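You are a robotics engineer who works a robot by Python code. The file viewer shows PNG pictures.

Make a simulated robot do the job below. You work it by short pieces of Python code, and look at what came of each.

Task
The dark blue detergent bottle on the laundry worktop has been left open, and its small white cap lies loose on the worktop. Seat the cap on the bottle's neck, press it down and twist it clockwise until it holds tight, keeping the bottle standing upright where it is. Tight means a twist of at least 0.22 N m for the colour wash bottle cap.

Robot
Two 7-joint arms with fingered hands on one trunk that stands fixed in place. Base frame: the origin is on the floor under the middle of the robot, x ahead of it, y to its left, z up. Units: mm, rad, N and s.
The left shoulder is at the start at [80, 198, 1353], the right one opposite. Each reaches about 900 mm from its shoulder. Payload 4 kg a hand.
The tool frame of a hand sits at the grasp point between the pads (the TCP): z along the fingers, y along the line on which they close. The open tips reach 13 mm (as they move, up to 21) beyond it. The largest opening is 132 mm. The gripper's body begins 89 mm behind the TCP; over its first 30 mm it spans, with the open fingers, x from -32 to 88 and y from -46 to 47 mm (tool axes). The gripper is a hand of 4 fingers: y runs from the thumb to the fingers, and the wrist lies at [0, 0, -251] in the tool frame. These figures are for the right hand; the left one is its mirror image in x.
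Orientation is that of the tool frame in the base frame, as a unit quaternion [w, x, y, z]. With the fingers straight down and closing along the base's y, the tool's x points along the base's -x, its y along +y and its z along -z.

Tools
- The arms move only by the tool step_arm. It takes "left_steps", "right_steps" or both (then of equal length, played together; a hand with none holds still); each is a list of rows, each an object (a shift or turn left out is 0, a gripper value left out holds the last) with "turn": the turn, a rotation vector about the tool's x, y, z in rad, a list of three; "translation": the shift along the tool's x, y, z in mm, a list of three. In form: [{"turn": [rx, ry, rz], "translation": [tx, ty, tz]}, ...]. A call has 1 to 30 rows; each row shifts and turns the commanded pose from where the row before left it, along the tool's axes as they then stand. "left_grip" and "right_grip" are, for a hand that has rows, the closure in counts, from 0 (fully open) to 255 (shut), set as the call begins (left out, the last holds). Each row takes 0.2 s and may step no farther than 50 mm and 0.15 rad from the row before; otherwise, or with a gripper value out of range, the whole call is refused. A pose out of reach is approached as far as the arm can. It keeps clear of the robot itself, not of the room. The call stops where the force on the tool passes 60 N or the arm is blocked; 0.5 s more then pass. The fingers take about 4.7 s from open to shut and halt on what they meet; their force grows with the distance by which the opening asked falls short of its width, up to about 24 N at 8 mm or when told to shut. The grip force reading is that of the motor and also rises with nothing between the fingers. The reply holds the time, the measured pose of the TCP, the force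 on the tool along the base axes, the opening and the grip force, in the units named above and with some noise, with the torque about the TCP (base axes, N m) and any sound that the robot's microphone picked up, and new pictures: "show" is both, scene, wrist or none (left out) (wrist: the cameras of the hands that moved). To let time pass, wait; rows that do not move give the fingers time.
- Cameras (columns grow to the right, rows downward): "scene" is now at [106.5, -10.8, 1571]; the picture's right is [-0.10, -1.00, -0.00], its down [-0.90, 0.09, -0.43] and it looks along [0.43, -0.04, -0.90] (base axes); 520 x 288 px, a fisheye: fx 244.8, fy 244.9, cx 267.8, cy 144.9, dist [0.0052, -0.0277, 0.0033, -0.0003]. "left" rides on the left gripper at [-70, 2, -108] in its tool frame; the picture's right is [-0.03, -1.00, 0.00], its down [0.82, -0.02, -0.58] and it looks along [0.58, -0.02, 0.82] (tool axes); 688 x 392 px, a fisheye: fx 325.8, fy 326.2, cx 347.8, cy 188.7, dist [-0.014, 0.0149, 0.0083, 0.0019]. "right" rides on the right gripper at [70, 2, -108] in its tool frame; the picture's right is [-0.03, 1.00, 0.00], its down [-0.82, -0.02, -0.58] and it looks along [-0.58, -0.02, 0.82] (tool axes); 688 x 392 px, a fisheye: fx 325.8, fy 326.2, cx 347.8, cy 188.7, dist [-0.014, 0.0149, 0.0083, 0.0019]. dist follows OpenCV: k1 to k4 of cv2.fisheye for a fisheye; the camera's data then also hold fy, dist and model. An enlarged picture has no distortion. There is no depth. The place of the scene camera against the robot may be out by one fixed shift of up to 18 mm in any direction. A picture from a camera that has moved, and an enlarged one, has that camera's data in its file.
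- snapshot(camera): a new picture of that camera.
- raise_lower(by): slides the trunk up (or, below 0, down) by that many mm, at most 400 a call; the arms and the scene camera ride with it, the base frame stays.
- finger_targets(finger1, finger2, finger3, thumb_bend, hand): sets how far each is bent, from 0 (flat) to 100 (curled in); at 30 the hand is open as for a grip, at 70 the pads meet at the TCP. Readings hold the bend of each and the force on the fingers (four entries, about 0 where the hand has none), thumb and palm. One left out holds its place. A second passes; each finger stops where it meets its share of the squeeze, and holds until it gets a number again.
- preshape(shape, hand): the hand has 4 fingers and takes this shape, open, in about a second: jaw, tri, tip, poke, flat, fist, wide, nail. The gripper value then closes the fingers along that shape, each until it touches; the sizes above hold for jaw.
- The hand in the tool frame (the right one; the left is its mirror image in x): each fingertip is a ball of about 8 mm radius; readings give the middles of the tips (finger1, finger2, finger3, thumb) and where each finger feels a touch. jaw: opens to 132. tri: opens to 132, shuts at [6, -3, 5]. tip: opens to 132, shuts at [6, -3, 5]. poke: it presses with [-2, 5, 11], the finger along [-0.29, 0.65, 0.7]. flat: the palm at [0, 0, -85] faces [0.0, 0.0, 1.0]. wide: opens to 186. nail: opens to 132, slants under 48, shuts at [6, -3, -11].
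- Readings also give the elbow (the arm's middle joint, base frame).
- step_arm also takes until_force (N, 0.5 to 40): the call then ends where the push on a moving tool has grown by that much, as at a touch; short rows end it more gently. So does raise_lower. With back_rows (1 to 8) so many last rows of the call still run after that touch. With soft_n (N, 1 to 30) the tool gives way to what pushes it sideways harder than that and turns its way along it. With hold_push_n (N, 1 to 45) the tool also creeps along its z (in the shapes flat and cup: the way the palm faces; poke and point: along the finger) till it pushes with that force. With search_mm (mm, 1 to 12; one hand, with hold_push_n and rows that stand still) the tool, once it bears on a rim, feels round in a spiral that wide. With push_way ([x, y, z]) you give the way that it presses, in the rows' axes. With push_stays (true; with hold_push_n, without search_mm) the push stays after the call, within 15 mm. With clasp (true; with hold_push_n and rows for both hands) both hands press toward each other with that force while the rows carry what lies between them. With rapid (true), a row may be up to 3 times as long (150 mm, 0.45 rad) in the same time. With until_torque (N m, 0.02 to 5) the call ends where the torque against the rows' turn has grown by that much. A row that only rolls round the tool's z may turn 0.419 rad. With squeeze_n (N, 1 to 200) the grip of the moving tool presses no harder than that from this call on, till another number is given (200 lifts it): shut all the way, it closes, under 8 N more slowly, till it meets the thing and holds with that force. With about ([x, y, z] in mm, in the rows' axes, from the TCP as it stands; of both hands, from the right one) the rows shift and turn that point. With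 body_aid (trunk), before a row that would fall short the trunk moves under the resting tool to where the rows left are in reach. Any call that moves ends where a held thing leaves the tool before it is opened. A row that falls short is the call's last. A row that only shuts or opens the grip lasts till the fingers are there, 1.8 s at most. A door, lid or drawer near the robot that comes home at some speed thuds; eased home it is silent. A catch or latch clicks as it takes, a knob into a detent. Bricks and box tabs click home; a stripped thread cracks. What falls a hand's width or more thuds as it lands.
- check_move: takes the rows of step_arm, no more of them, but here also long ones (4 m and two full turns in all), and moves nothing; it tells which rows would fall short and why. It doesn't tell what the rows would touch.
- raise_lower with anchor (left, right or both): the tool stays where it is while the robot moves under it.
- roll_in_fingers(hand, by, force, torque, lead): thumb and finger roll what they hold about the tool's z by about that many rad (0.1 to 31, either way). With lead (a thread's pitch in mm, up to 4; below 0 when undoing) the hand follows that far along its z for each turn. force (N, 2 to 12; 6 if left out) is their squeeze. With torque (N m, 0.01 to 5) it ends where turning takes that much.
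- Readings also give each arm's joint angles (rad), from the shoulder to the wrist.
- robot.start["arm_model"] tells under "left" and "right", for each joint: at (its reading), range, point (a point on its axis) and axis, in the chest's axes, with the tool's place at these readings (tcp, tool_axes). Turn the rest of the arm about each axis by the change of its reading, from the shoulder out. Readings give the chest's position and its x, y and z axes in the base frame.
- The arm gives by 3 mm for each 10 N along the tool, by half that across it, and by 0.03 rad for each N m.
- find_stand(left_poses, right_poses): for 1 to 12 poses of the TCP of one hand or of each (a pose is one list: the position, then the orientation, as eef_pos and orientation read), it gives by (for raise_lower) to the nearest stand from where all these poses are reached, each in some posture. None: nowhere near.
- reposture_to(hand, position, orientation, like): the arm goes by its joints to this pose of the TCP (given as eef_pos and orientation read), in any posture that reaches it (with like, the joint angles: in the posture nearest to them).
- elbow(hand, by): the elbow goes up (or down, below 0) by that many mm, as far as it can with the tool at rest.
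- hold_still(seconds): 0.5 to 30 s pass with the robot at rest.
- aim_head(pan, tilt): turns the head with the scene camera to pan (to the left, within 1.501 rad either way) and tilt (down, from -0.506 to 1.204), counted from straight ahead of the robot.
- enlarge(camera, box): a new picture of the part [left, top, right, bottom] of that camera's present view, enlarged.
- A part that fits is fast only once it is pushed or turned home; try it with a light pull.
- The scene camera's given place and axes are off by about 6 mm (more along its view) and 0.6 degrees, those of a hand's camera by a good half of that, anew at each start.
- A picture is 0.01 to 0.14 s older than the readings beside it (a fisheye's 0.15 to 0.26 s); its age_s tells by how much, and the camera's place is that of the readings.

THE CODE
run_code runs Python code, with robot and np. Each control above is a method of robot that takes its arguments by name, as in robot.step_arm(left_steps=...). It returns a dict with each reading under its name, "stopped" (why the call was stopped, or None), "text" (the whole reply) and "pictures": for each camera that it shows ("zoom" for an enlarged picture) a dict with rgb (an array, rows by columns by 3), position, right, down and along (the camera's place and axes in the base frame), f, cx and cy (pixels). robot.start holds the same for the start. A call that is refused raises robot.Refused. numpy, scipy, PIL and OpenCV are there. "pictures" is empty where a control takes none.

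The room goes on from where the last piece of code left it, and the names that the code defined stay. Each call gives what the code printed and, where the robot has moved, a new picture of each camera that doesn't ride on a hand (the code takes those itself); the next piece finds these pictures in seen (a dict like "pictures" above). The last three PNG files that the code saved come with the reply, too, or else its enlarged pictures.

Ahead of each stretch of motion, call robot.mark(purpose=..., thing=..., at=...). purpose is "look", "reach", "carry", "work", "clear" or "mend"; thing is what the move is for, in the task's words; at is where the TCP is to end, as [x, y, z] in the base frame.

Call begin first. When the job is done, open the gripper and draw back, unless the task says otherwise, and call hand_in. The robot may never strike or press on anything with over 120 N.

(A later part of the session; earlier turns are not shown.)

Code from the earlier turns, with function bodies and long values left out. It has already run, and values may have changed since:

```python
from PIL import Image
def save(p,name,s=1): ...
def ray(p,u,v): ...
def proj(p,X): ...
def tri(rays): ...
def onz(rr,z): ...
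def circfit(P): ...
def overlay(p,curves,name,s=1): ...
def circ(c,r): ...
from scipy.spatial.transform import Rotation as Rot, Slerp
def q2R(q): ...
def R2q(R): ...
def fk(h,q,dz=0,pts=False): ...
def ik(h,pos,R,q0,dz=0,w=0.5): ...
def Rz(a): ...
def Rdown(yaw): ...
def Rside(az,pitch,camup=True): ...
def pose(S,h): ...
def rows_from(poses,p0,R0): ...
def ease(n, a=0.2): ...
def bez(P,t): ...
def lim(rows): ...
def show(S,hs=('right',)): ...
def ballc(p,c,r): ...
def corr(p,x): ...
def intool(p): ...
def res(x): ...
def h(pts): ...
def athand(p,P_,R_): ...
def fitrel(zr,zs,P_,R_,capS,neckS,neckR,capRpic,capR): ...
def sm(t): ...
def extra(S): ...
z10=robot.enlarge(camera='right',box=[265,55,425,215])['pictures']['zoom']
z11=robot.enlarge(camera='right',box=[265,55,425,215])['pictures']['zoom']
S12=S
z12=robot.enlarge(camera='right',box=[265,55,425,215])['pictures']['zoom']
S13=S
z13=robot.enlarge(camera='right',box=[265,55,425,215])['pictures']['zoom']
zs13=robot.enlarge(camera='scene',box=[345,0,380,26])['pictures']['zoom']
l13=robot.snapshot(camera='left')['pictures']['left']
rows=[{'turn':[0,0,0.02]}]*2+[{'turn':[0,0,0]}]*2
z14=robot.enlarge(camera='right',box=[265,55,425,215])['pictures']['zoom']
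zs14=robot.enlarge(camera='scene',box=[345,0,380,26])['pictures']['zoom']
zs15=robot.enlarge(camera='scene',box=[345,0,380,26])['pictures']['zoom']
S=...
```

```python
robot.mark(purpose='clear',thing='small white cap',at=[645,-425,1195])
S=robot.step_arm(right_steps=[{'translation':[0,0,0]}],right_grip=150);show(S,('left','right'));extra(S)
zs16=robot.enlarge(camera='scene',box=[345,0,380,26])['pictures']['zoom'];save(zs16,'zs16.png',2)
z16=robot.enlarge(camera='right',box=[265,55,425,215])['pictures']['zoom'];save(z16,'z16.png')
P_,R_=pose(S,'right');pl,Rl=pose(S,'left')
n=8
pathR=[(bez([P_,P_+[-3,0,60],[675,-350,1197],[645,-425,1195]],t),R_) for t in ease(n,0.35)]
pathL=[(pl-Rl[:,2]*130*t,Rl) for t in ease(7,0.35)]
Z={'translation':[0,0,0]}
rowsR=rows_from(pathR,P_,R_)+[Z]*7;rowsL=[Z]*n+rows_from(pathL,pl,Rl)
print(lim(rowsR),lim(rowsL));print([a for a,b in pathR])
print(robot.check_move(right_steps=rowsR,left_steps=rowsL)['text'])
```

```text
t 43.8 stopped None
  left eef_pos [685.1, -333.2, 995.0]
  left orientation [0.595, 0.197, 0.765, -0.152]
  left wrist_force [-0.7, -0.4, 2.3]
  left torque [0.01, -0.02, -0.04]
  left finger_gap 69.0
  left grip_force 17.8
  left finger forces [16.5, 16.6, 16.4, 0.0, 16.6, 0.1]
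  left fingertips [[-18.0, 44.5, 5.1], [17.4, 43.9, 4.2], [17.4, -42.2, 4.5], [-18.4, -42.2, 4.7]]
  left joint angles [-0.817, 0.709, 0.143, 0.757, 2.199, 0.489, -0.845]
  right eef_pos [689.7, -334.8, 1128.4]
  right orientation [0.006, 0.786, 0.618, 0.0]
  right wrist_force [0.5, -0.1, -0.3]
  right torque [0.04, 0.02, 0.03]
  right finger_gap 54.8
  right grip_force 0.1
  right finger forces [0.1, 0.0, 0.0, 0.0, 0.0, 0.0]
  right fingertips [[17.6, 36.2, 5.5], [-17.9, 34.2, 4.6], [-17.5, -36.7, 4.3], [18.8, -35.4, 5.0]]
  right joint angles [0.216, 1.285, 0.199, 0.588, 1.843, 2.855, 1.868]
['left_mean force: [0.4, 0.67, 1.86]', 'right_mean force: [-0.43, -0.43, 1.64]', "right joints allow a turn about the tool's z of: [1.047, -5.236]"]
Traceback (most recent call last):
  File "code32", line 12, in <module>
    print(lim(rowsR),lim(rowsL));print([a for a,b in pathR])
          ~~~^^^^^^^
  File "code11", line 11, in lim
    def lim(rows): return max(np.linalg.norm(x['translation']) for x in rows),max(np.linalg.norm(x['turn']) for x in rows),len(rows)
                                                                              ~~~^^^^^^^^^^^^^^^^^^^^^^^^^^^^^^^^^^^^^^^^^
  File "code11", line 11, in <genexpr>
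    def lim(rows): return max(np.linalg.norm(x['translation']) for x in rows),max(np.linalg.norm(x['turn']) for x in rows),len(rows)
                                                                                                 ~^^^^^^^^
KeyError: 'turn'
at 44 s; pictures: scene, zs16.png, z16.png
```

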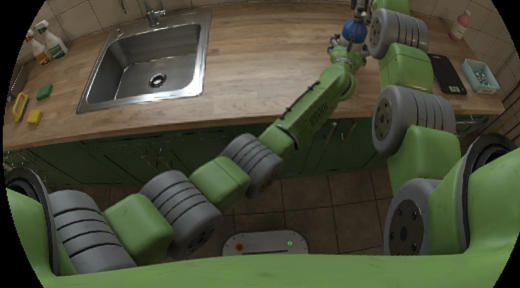

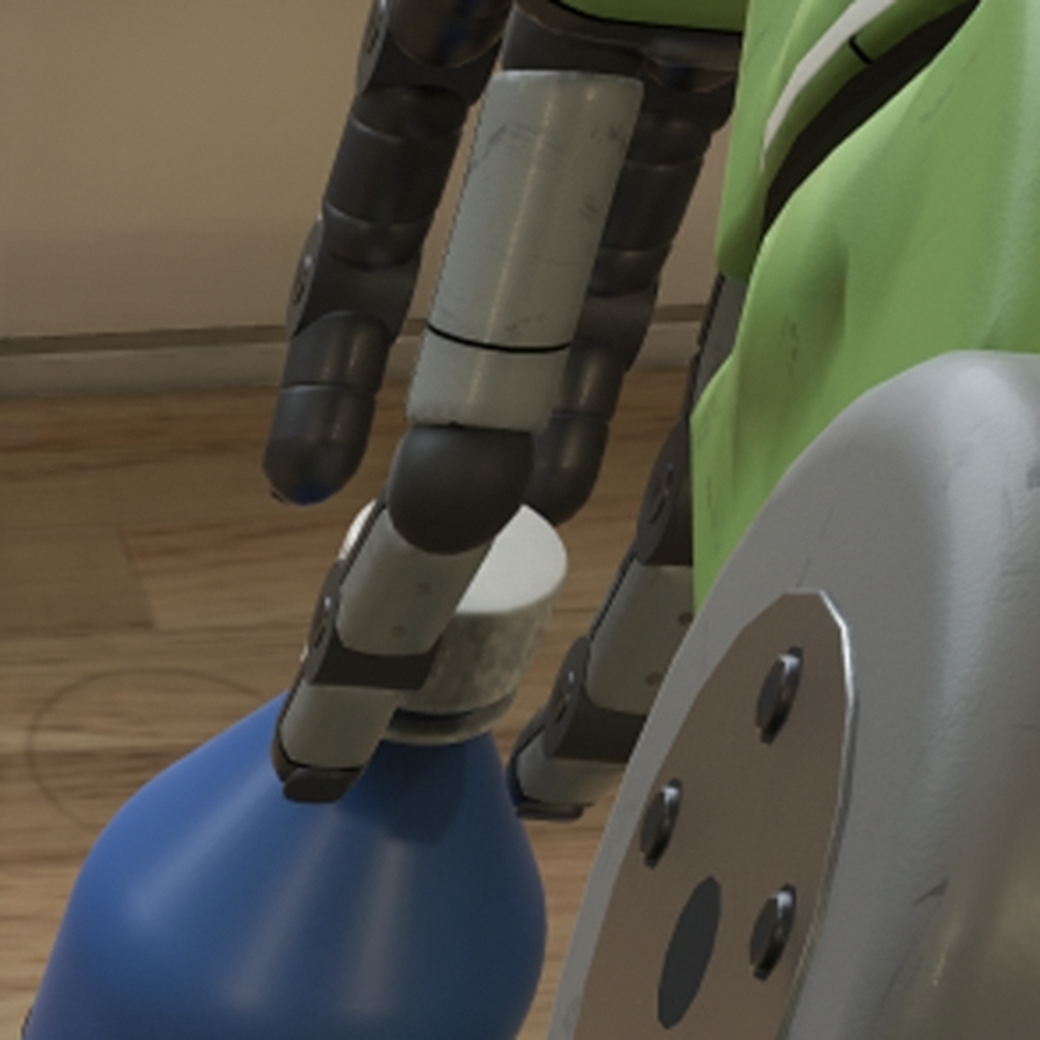

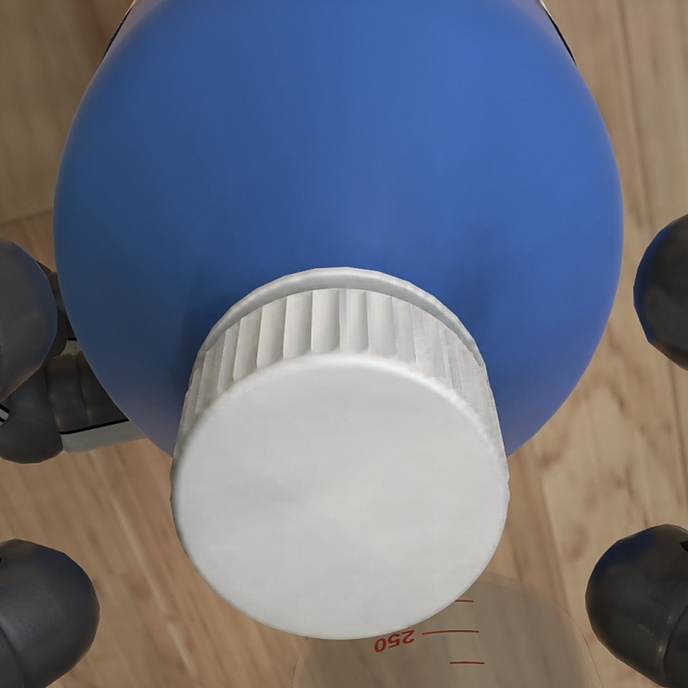

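```python
Z={'translation':[0,0,0],'turn':[0,0,0]}
n=9
pathR=[(bez([P_,P_+[-3,0,60],[678,-345,1197],[645,-425,1195]],t),R_) for t in ease(n,0.35)]
rowsR=rows_from(pathR,P_,R_);rowsL=rows_from(pathL,pl,Rl)
print(lim(rowsR),lim(rowsL))
c=robot.check_move(right_steps=rowsR+[Z]*7,left_steps=[Z]*n+rowsL)['text'];print(c)
if c.startswith('every'):
    robot.mark(purpose='clear',thing='small white cap',at=[645,-425,1195])
    S=robot.step_arm(right_steps=rowsR,left_steps=[Z]*n,left_grip=10,right_grip=60);show(S,('left','right'));extra(S)
    if S['left_finger_gap']>105 and S['stopped'] is None:
        robot.mark(purpose='clear',thing='dark blue detergent bottle',at=[float(v) for v in pathL[-1][0]])
        S=robot.step_arm(left_steps=rowsL,show='both');show(S,('left',));extra(S)
        save(S['pictures']['left'],'l17.png',2)
    zs17=robot.enlarge(camera='scene',box=[325,0,395,72])['pictures']['zoom'];save(zs17,'zs17.png',2)
    r17=robot.snapshot(camera='right')['pictures']['right']
    zs18=robot.enlarge(camera='scene',box=[345,0,380,26])['pictures']['zoom'];save(zs18,'zs18.png',2)
```

```text
(np.float64(22.324043183314), np.float64(0.0), 9) (np.float64(24.88281249999999), np.float64(0.0), 7)
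every row is in reach
left fingertips at the last pose, as now bent (base frame): [[604.0, -239.0, 1042.0], [596.0, -235.0, 1008.0], [554.0, -310.0, 1008.0], [562.0, -314.0, 1042.0]]
right fingertips at the last pose, as now bent (base frame): [[683.0, -416.0, 1190.0], [674.0, -451.0, 1190.0], [605.0, -435.0, 1190.0], [614.0, -399.0, 1190.0]]
t 46.2 stopped None
  left eef_pos [683.5, -334.7, 994.1]
  left orientation [0.594, 0.196, 0.765, -0.153]
  left wrist_force [-0.4, -0.2, 0.4]
  left torque [-0.01, -0.03, -0.02]
  left finger_gap 127.4
  left grip_force 0.0
  left finger forces [0.0, 0.1, 0.0, 0.1, 0.0, 0.0]
  left fingertips [[-17.8, 70.8, 6.0], [18.0, 71.2, 5.8], [18.0, -70.2, 4.9], [-17.7, -72.1, 4.7]]
  left joint angles [-0.815, 0.719, 0.112, 0.782, 2.203, 0.492, -0.848]
  right eef_pos [643.3, -426.7, 1195.8]
  right orientation [0.005, 0.786, 0.618, 0.0]
  right wrist_force [0.4, 0.4, -0.3]
  right torque [-0.02, 0.02, -0.03]
  right finger_gap 100.3
  right grip_force 0.0
  right finger forces [0.1, 0.0, 0.1, 0.0, 0.0, 0.0]
  right fingertips [[18.5, 57.9, 5.2], [-18.6, 58.7, 4.6], [-17.5, -58.1, 4.8], [19.0, -58.2, 5.4]]
  right joint angles [0.38, 1.337, 0.548, 0.166, 1.927, 2.766, 1.785]
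["left joints allow a turn about the tool's z of: [2.793, -3.84]", "right joints allow a turn about the tool's z of: [1.222, -4.887]"]
t 48.1 stopped None
  left eef_pos [574.0, -272.5, 1026.3]
  left orientation [0.594, 0.196, 0.765, -0.153]
  left wrist_force [1.0, 0.0, 0.1]
  left torque [0.02, 0.0, 0.0]
  left finger_gap 127.4
  left grip_force 0.0
  left finger forces [0.0, 0.1, 0.0, 0.1, 0.0, 0.0]
  left fingertips [[-17.8, 70.8, 6.0], [18.0, 71.2, 5.8], [18.0, -70.2, 4.9], [-17.7, -72.1, 4.7]]
  left joint angles [-0.901, 0.148, 0.469, 1.349, 2.328, 0.878, -1.25]
["left joints allow a turn about the tool's z of: [2.443, -4.189]"]
at 48 s; pictures: scene, l17.png, zs17.png, zs18.png
```

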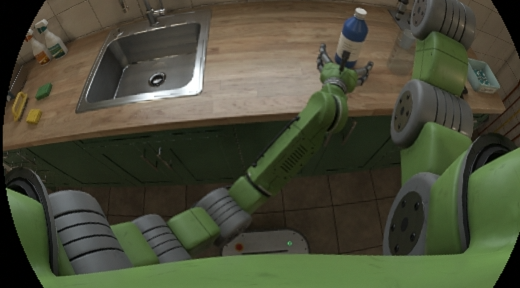

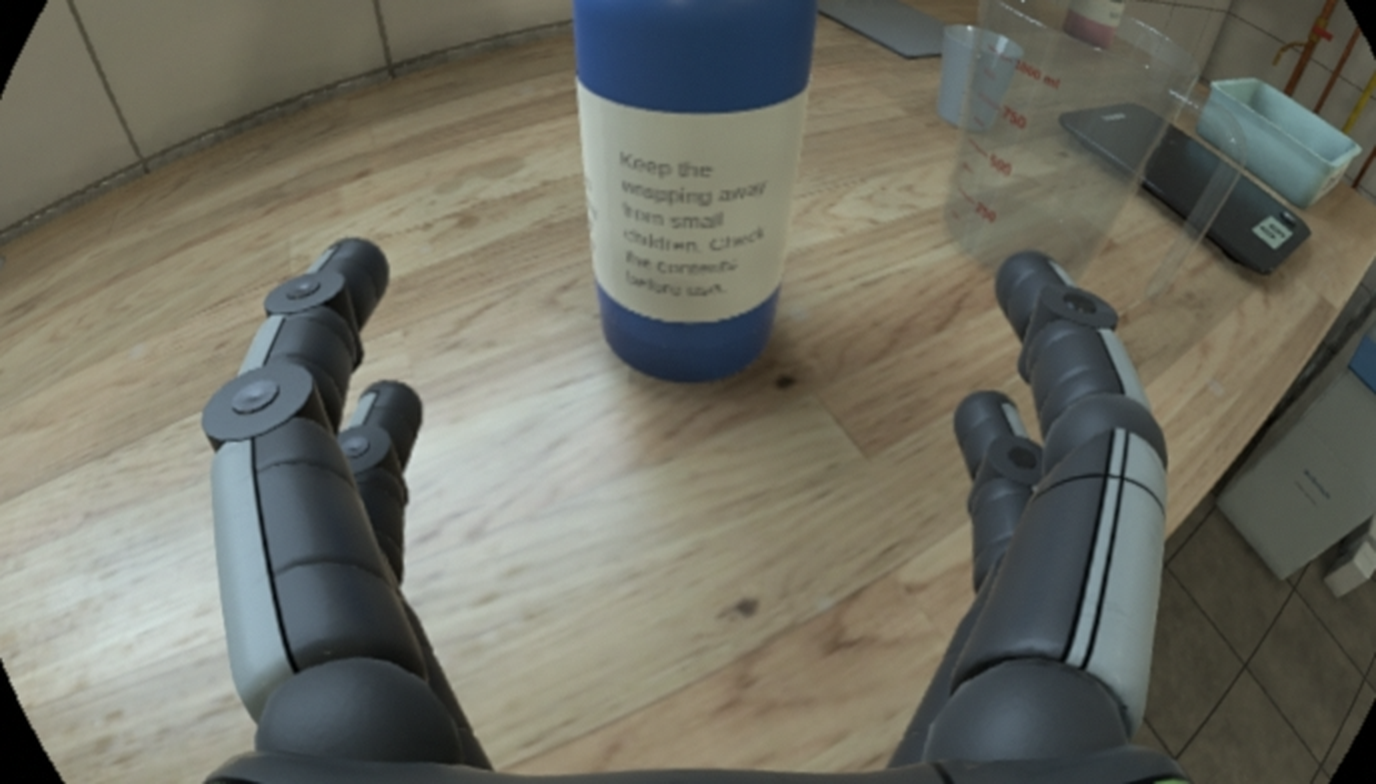

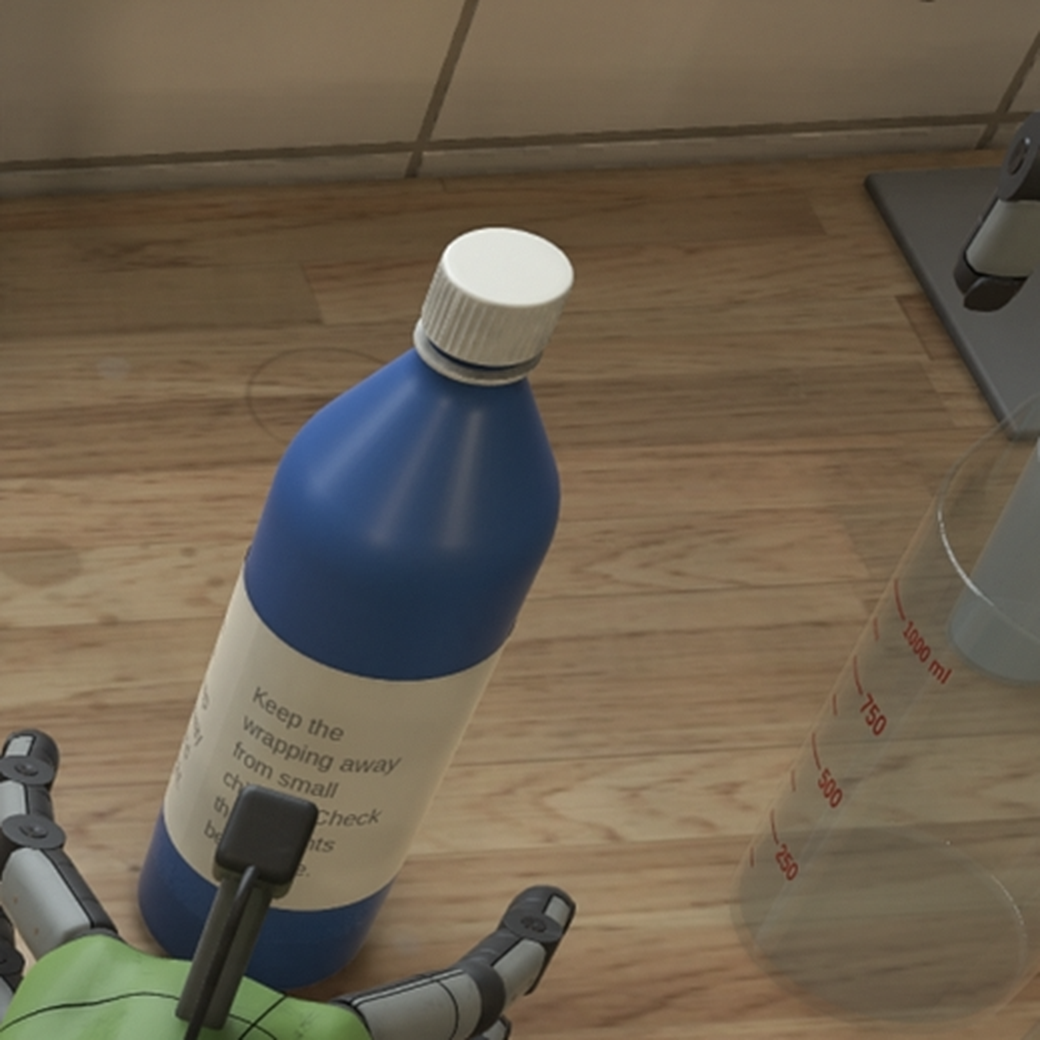

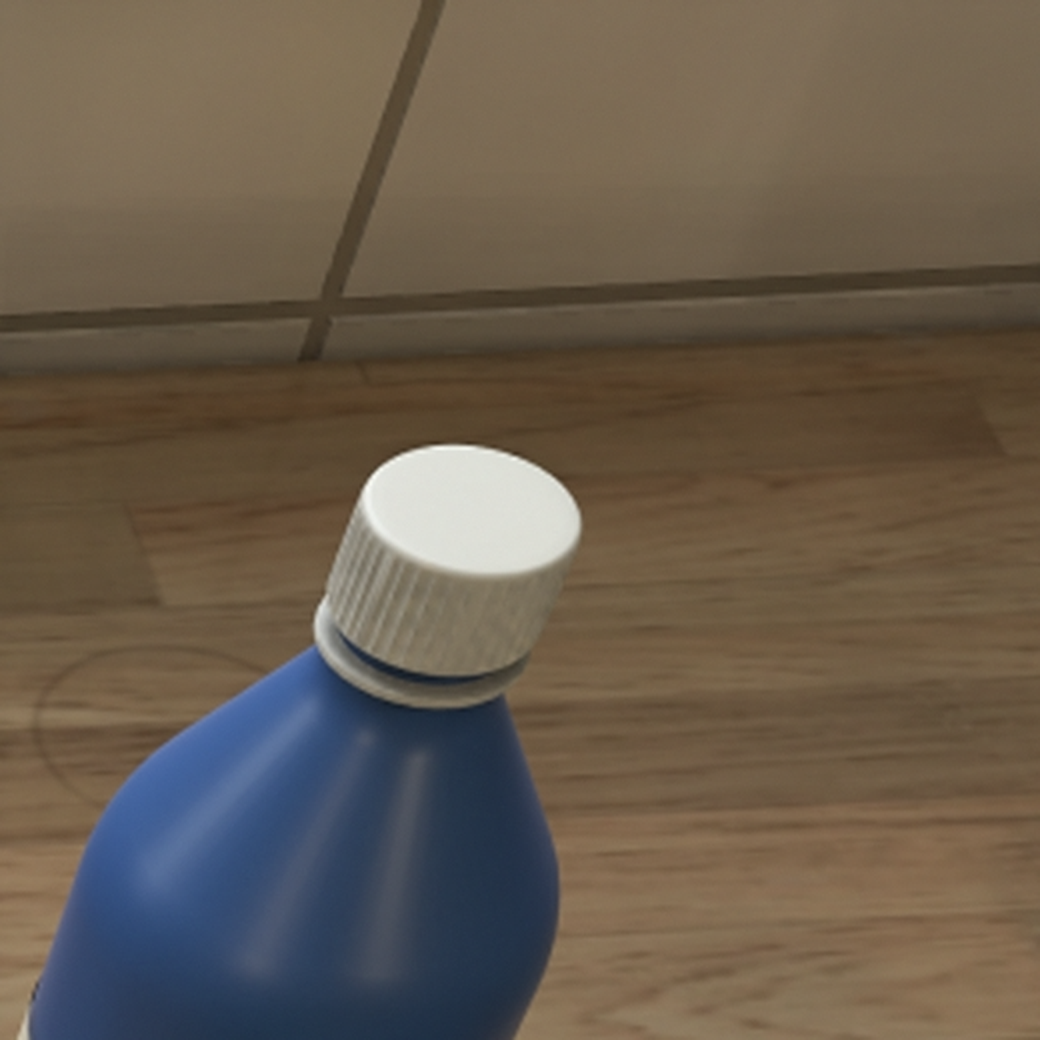

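Request:
hand_in()

```text
Handed in.
```

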